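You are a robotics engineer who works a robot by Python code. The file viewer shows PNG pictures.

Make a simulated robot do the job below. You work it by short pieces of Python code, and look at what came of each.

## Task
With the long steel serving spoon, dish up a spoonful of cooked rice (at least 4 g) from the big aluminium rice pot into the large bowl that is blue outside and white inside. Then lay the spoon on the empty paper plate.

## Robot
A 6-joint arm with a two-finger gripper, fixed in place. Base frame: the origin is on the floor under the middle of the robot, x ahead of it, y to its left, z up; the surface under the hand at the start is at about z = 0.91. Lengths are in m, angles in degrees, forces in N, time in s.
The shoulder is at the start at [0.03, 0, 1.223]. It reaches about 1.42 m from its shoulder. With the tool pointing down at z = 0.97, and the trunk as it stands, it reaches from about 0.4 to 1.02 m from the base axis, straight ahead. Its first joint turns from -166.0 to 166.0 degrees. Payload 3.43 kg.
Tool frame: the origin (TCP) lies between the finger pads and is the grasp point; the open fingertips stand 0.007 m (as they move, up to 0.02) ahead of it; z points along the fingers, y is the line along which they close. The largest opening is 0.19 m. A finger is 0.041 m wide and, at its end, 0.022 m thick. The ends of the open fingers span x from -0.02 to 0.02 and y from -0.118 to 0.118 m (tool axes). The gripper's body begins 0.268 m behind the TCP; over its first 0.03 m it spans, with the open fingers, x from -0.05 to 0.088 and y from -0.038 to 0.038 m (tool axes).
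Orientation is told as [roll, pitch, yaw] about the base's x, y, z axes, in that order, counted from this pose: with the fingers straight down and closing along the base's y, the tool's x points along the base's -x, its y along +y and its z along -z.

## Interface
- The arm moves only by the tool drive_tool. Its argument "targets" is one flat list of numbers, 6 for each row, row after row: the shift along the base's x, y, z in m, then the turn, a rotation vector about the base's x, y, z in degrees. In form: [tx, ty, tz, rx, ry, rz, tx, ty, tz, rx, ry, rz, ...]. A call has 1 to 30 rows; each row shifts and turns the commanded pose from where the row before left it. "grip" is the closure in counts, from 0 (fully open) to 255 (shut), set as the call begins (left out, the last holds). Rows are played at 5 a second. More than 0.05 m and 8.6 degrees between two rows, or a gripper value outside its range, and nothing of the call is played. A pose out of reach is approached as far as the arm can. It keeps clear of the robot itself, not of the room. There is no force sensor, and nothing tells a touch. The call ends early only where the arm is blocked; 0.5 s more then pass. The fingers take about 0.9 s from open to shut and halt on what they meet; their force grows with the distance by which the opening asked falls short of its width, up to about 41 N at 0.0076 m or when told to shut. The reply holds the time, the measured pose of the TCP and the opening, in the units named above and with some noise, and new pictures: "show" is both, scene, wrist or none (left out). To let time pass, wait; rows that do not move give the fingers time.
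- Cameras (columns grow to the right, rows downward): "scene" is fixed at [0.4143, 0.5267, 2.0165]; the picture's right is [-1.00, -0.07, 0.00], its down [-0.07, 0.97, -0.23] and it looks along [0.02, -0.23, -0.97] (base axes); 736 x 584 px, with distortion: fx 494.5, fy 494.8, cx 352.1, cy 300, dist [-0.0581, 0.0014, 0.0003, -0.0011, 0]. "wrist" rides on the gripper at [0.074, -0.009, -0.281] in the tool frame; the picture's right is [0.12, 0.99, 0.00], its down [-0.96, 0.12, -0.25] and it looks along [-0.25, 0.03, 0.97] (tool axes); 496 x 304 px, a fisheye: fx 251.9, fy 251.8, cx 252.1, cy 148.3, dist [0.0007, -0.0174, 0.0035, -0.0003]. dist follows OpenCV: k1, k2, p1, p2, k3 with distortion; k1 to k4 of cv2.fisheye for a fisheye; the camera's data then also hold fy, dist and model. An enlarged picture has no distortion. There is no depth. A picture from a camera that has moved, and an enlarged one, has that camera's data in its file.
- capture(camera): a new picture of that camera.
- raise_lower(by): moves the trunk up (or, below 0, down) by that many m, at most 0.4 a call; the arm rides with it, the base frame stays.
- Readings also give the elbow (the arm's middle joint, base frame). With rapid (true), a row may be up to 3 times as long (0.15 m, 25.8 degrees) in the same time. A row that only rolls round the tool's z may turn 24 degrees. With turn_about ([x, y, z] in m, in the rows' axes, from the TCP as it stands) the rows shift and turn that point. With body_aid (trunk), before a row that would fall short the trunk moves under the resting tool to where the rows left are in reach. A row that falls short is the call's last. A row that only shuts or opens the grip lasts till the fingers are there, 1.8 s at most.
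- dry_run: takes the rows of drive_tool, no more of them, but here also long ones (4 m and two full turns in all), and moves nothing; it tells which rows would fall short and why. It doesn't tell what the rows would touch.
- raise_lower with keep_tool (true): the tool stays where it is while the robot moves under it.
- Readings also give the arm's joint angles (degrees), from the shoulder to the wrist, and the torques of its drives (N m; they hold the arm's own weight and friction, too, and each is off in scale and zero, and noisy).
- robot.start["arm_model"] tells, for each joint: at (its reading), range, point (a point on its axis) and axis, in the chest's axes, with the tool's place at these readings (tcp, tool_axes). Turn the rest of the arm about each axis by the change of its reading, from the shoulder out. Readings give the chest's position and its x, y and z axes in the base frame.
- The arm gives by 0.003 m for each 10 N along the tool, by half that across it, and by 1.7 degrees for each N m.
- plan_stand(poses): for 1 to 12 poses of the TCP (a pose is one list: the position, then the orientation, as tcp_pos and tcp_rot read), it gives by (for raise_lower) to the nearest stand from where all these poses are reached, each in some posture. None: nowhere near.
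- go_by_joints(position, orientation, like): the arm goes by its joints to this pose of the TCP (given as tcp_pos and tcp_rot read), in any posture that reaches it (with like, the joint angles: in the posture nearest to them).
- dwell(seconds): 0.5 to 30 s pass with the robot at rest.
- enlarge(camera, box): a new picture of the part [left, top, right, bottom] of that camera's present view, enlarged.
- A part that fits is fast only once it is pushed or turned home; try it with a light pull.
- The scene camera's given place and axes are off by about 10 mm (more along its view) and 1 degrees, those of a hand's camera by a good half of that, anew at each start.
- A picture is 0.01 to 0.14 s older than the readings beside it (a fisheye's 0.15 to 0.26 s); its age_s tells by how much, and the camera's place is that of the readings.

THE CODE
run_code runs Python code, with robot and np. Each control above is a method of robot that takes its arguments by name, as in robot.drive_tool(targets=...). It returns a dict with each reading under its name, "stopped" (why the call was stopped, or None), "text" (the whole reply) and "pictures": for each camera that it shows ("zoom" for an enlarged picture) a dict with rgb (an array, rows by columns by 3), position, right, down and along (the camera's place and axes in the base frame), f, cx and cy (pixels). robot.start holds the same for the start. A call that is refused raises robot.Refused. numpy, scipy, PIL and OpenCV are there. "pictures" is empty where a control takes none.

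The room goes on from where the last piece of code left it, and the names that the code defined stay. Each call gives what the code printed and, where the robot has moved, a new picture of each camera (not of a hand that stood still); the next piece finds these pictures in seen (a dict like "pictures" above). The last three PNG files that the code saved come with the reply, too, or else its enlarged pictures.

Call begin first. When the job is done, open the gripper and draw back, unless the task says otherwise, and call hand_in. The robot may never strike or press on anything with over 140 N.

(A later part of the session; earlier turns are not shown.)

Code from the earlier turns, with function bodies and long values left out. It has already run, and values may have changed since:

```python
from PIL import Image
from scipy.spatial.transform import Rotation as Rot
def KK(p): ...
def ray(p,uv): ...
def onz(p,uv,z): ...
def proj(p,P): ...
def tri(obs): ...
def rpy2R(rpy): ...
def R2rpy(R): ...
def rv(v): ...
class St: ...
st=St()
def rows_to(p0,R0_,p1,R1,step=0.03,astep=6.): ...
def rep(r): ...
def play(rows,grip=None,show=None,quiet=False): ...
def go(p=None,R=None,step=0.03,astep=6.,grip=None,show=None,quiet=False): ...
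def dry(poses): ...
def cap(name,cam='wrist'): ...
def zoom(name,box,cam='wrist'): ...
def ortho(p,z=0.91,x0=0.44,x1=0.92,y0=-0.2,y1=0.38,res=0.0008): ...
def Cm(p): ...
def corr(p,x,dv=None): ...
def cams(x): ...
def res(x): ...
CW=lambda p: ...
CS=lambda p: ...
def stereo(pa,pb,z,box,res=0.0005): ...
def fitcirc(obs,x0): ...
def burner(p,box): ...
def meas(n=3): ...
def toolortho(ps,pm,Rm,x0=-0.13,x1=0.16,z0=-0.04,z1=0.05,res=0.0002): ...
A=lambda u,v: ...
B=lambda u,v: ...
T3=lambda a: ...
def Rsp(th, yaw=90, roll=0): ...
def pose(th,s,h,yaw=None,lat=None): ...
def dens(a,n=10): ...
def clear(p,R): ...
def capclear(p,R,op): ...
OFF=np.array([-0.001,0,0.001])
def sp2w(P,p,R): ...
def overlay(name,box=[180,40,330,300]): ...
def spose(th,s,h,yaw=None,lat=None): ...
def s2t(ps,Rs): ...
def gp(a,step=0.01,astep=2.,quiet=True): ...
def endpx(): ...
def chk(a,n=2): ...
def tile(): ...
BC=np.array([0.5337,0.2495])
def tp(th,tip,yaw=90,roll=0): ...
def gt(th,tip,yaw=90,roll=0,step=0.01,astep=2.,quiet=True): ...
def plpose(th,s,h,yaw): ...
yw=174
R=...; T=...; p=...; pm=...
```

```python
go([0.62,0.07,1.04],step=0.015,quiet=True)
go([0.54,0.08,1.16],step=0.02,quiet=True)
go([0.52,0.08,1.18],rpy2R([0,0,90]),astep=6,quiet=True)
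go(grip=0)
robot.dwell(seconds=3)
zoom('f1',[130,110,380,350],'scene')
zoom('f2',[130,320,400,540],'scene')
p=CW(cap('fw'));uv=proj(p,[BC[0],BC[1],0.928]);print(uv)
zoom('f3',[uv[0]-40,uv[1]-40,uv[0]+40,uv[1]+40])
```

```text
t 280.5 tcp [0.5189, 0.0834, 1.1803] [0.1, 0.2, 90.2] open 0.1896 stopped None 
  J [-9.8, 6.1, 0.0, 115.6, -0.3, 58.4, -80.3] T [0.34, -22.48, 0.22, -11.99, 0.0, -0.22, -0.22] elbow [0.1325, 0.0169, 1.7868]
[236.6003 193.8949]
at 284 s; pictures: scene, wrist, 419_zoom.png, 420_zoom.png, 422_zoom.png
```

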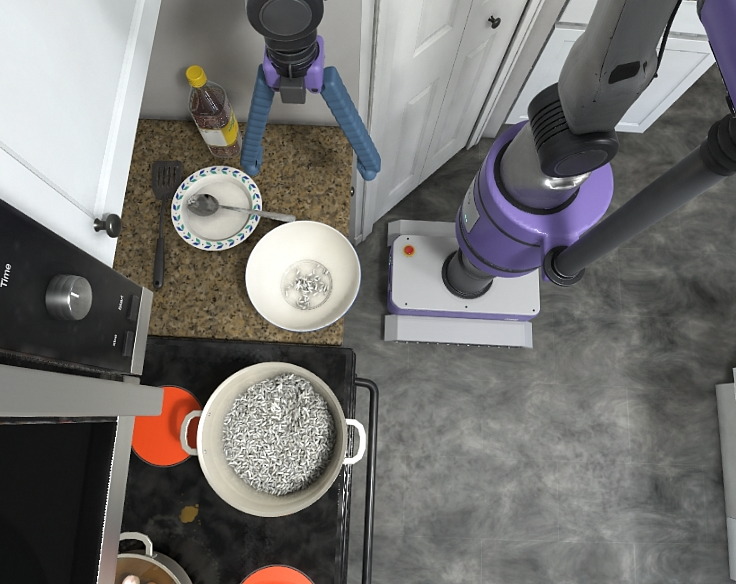

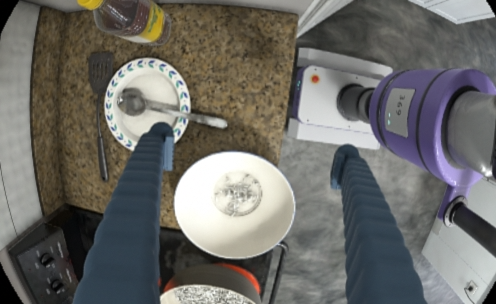

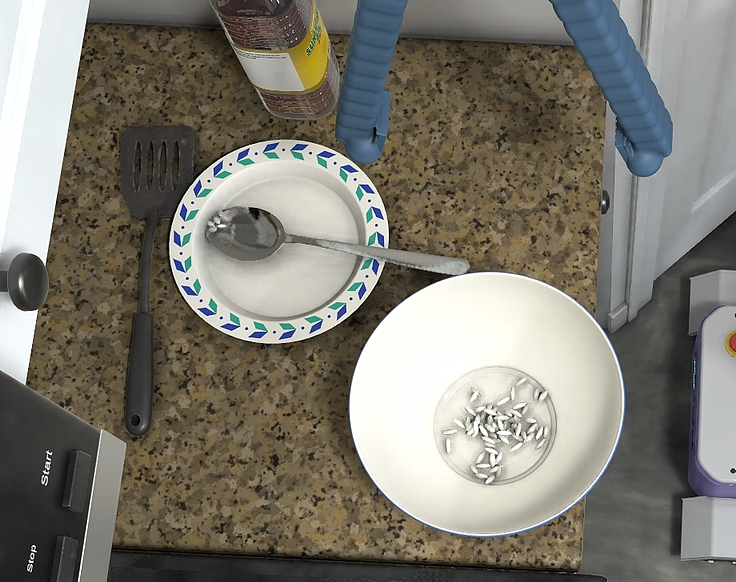

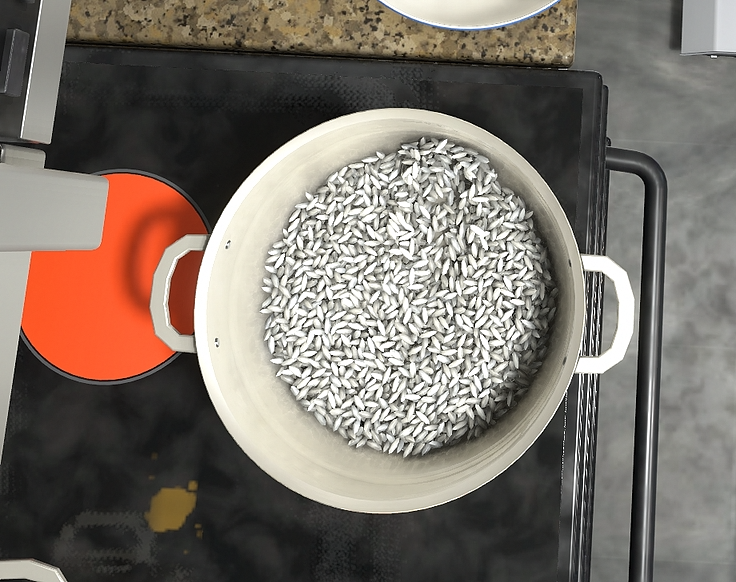

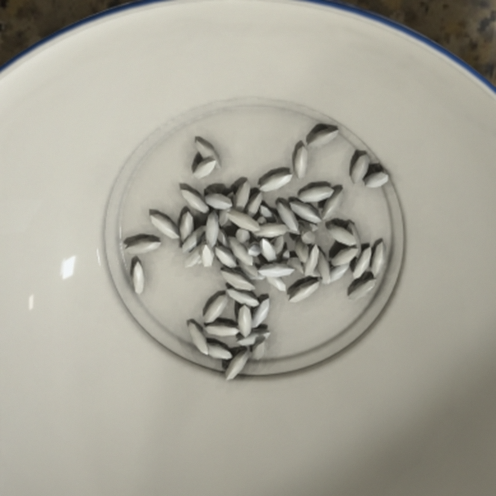

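Request:
hand_in()

```text
Handed in.
```

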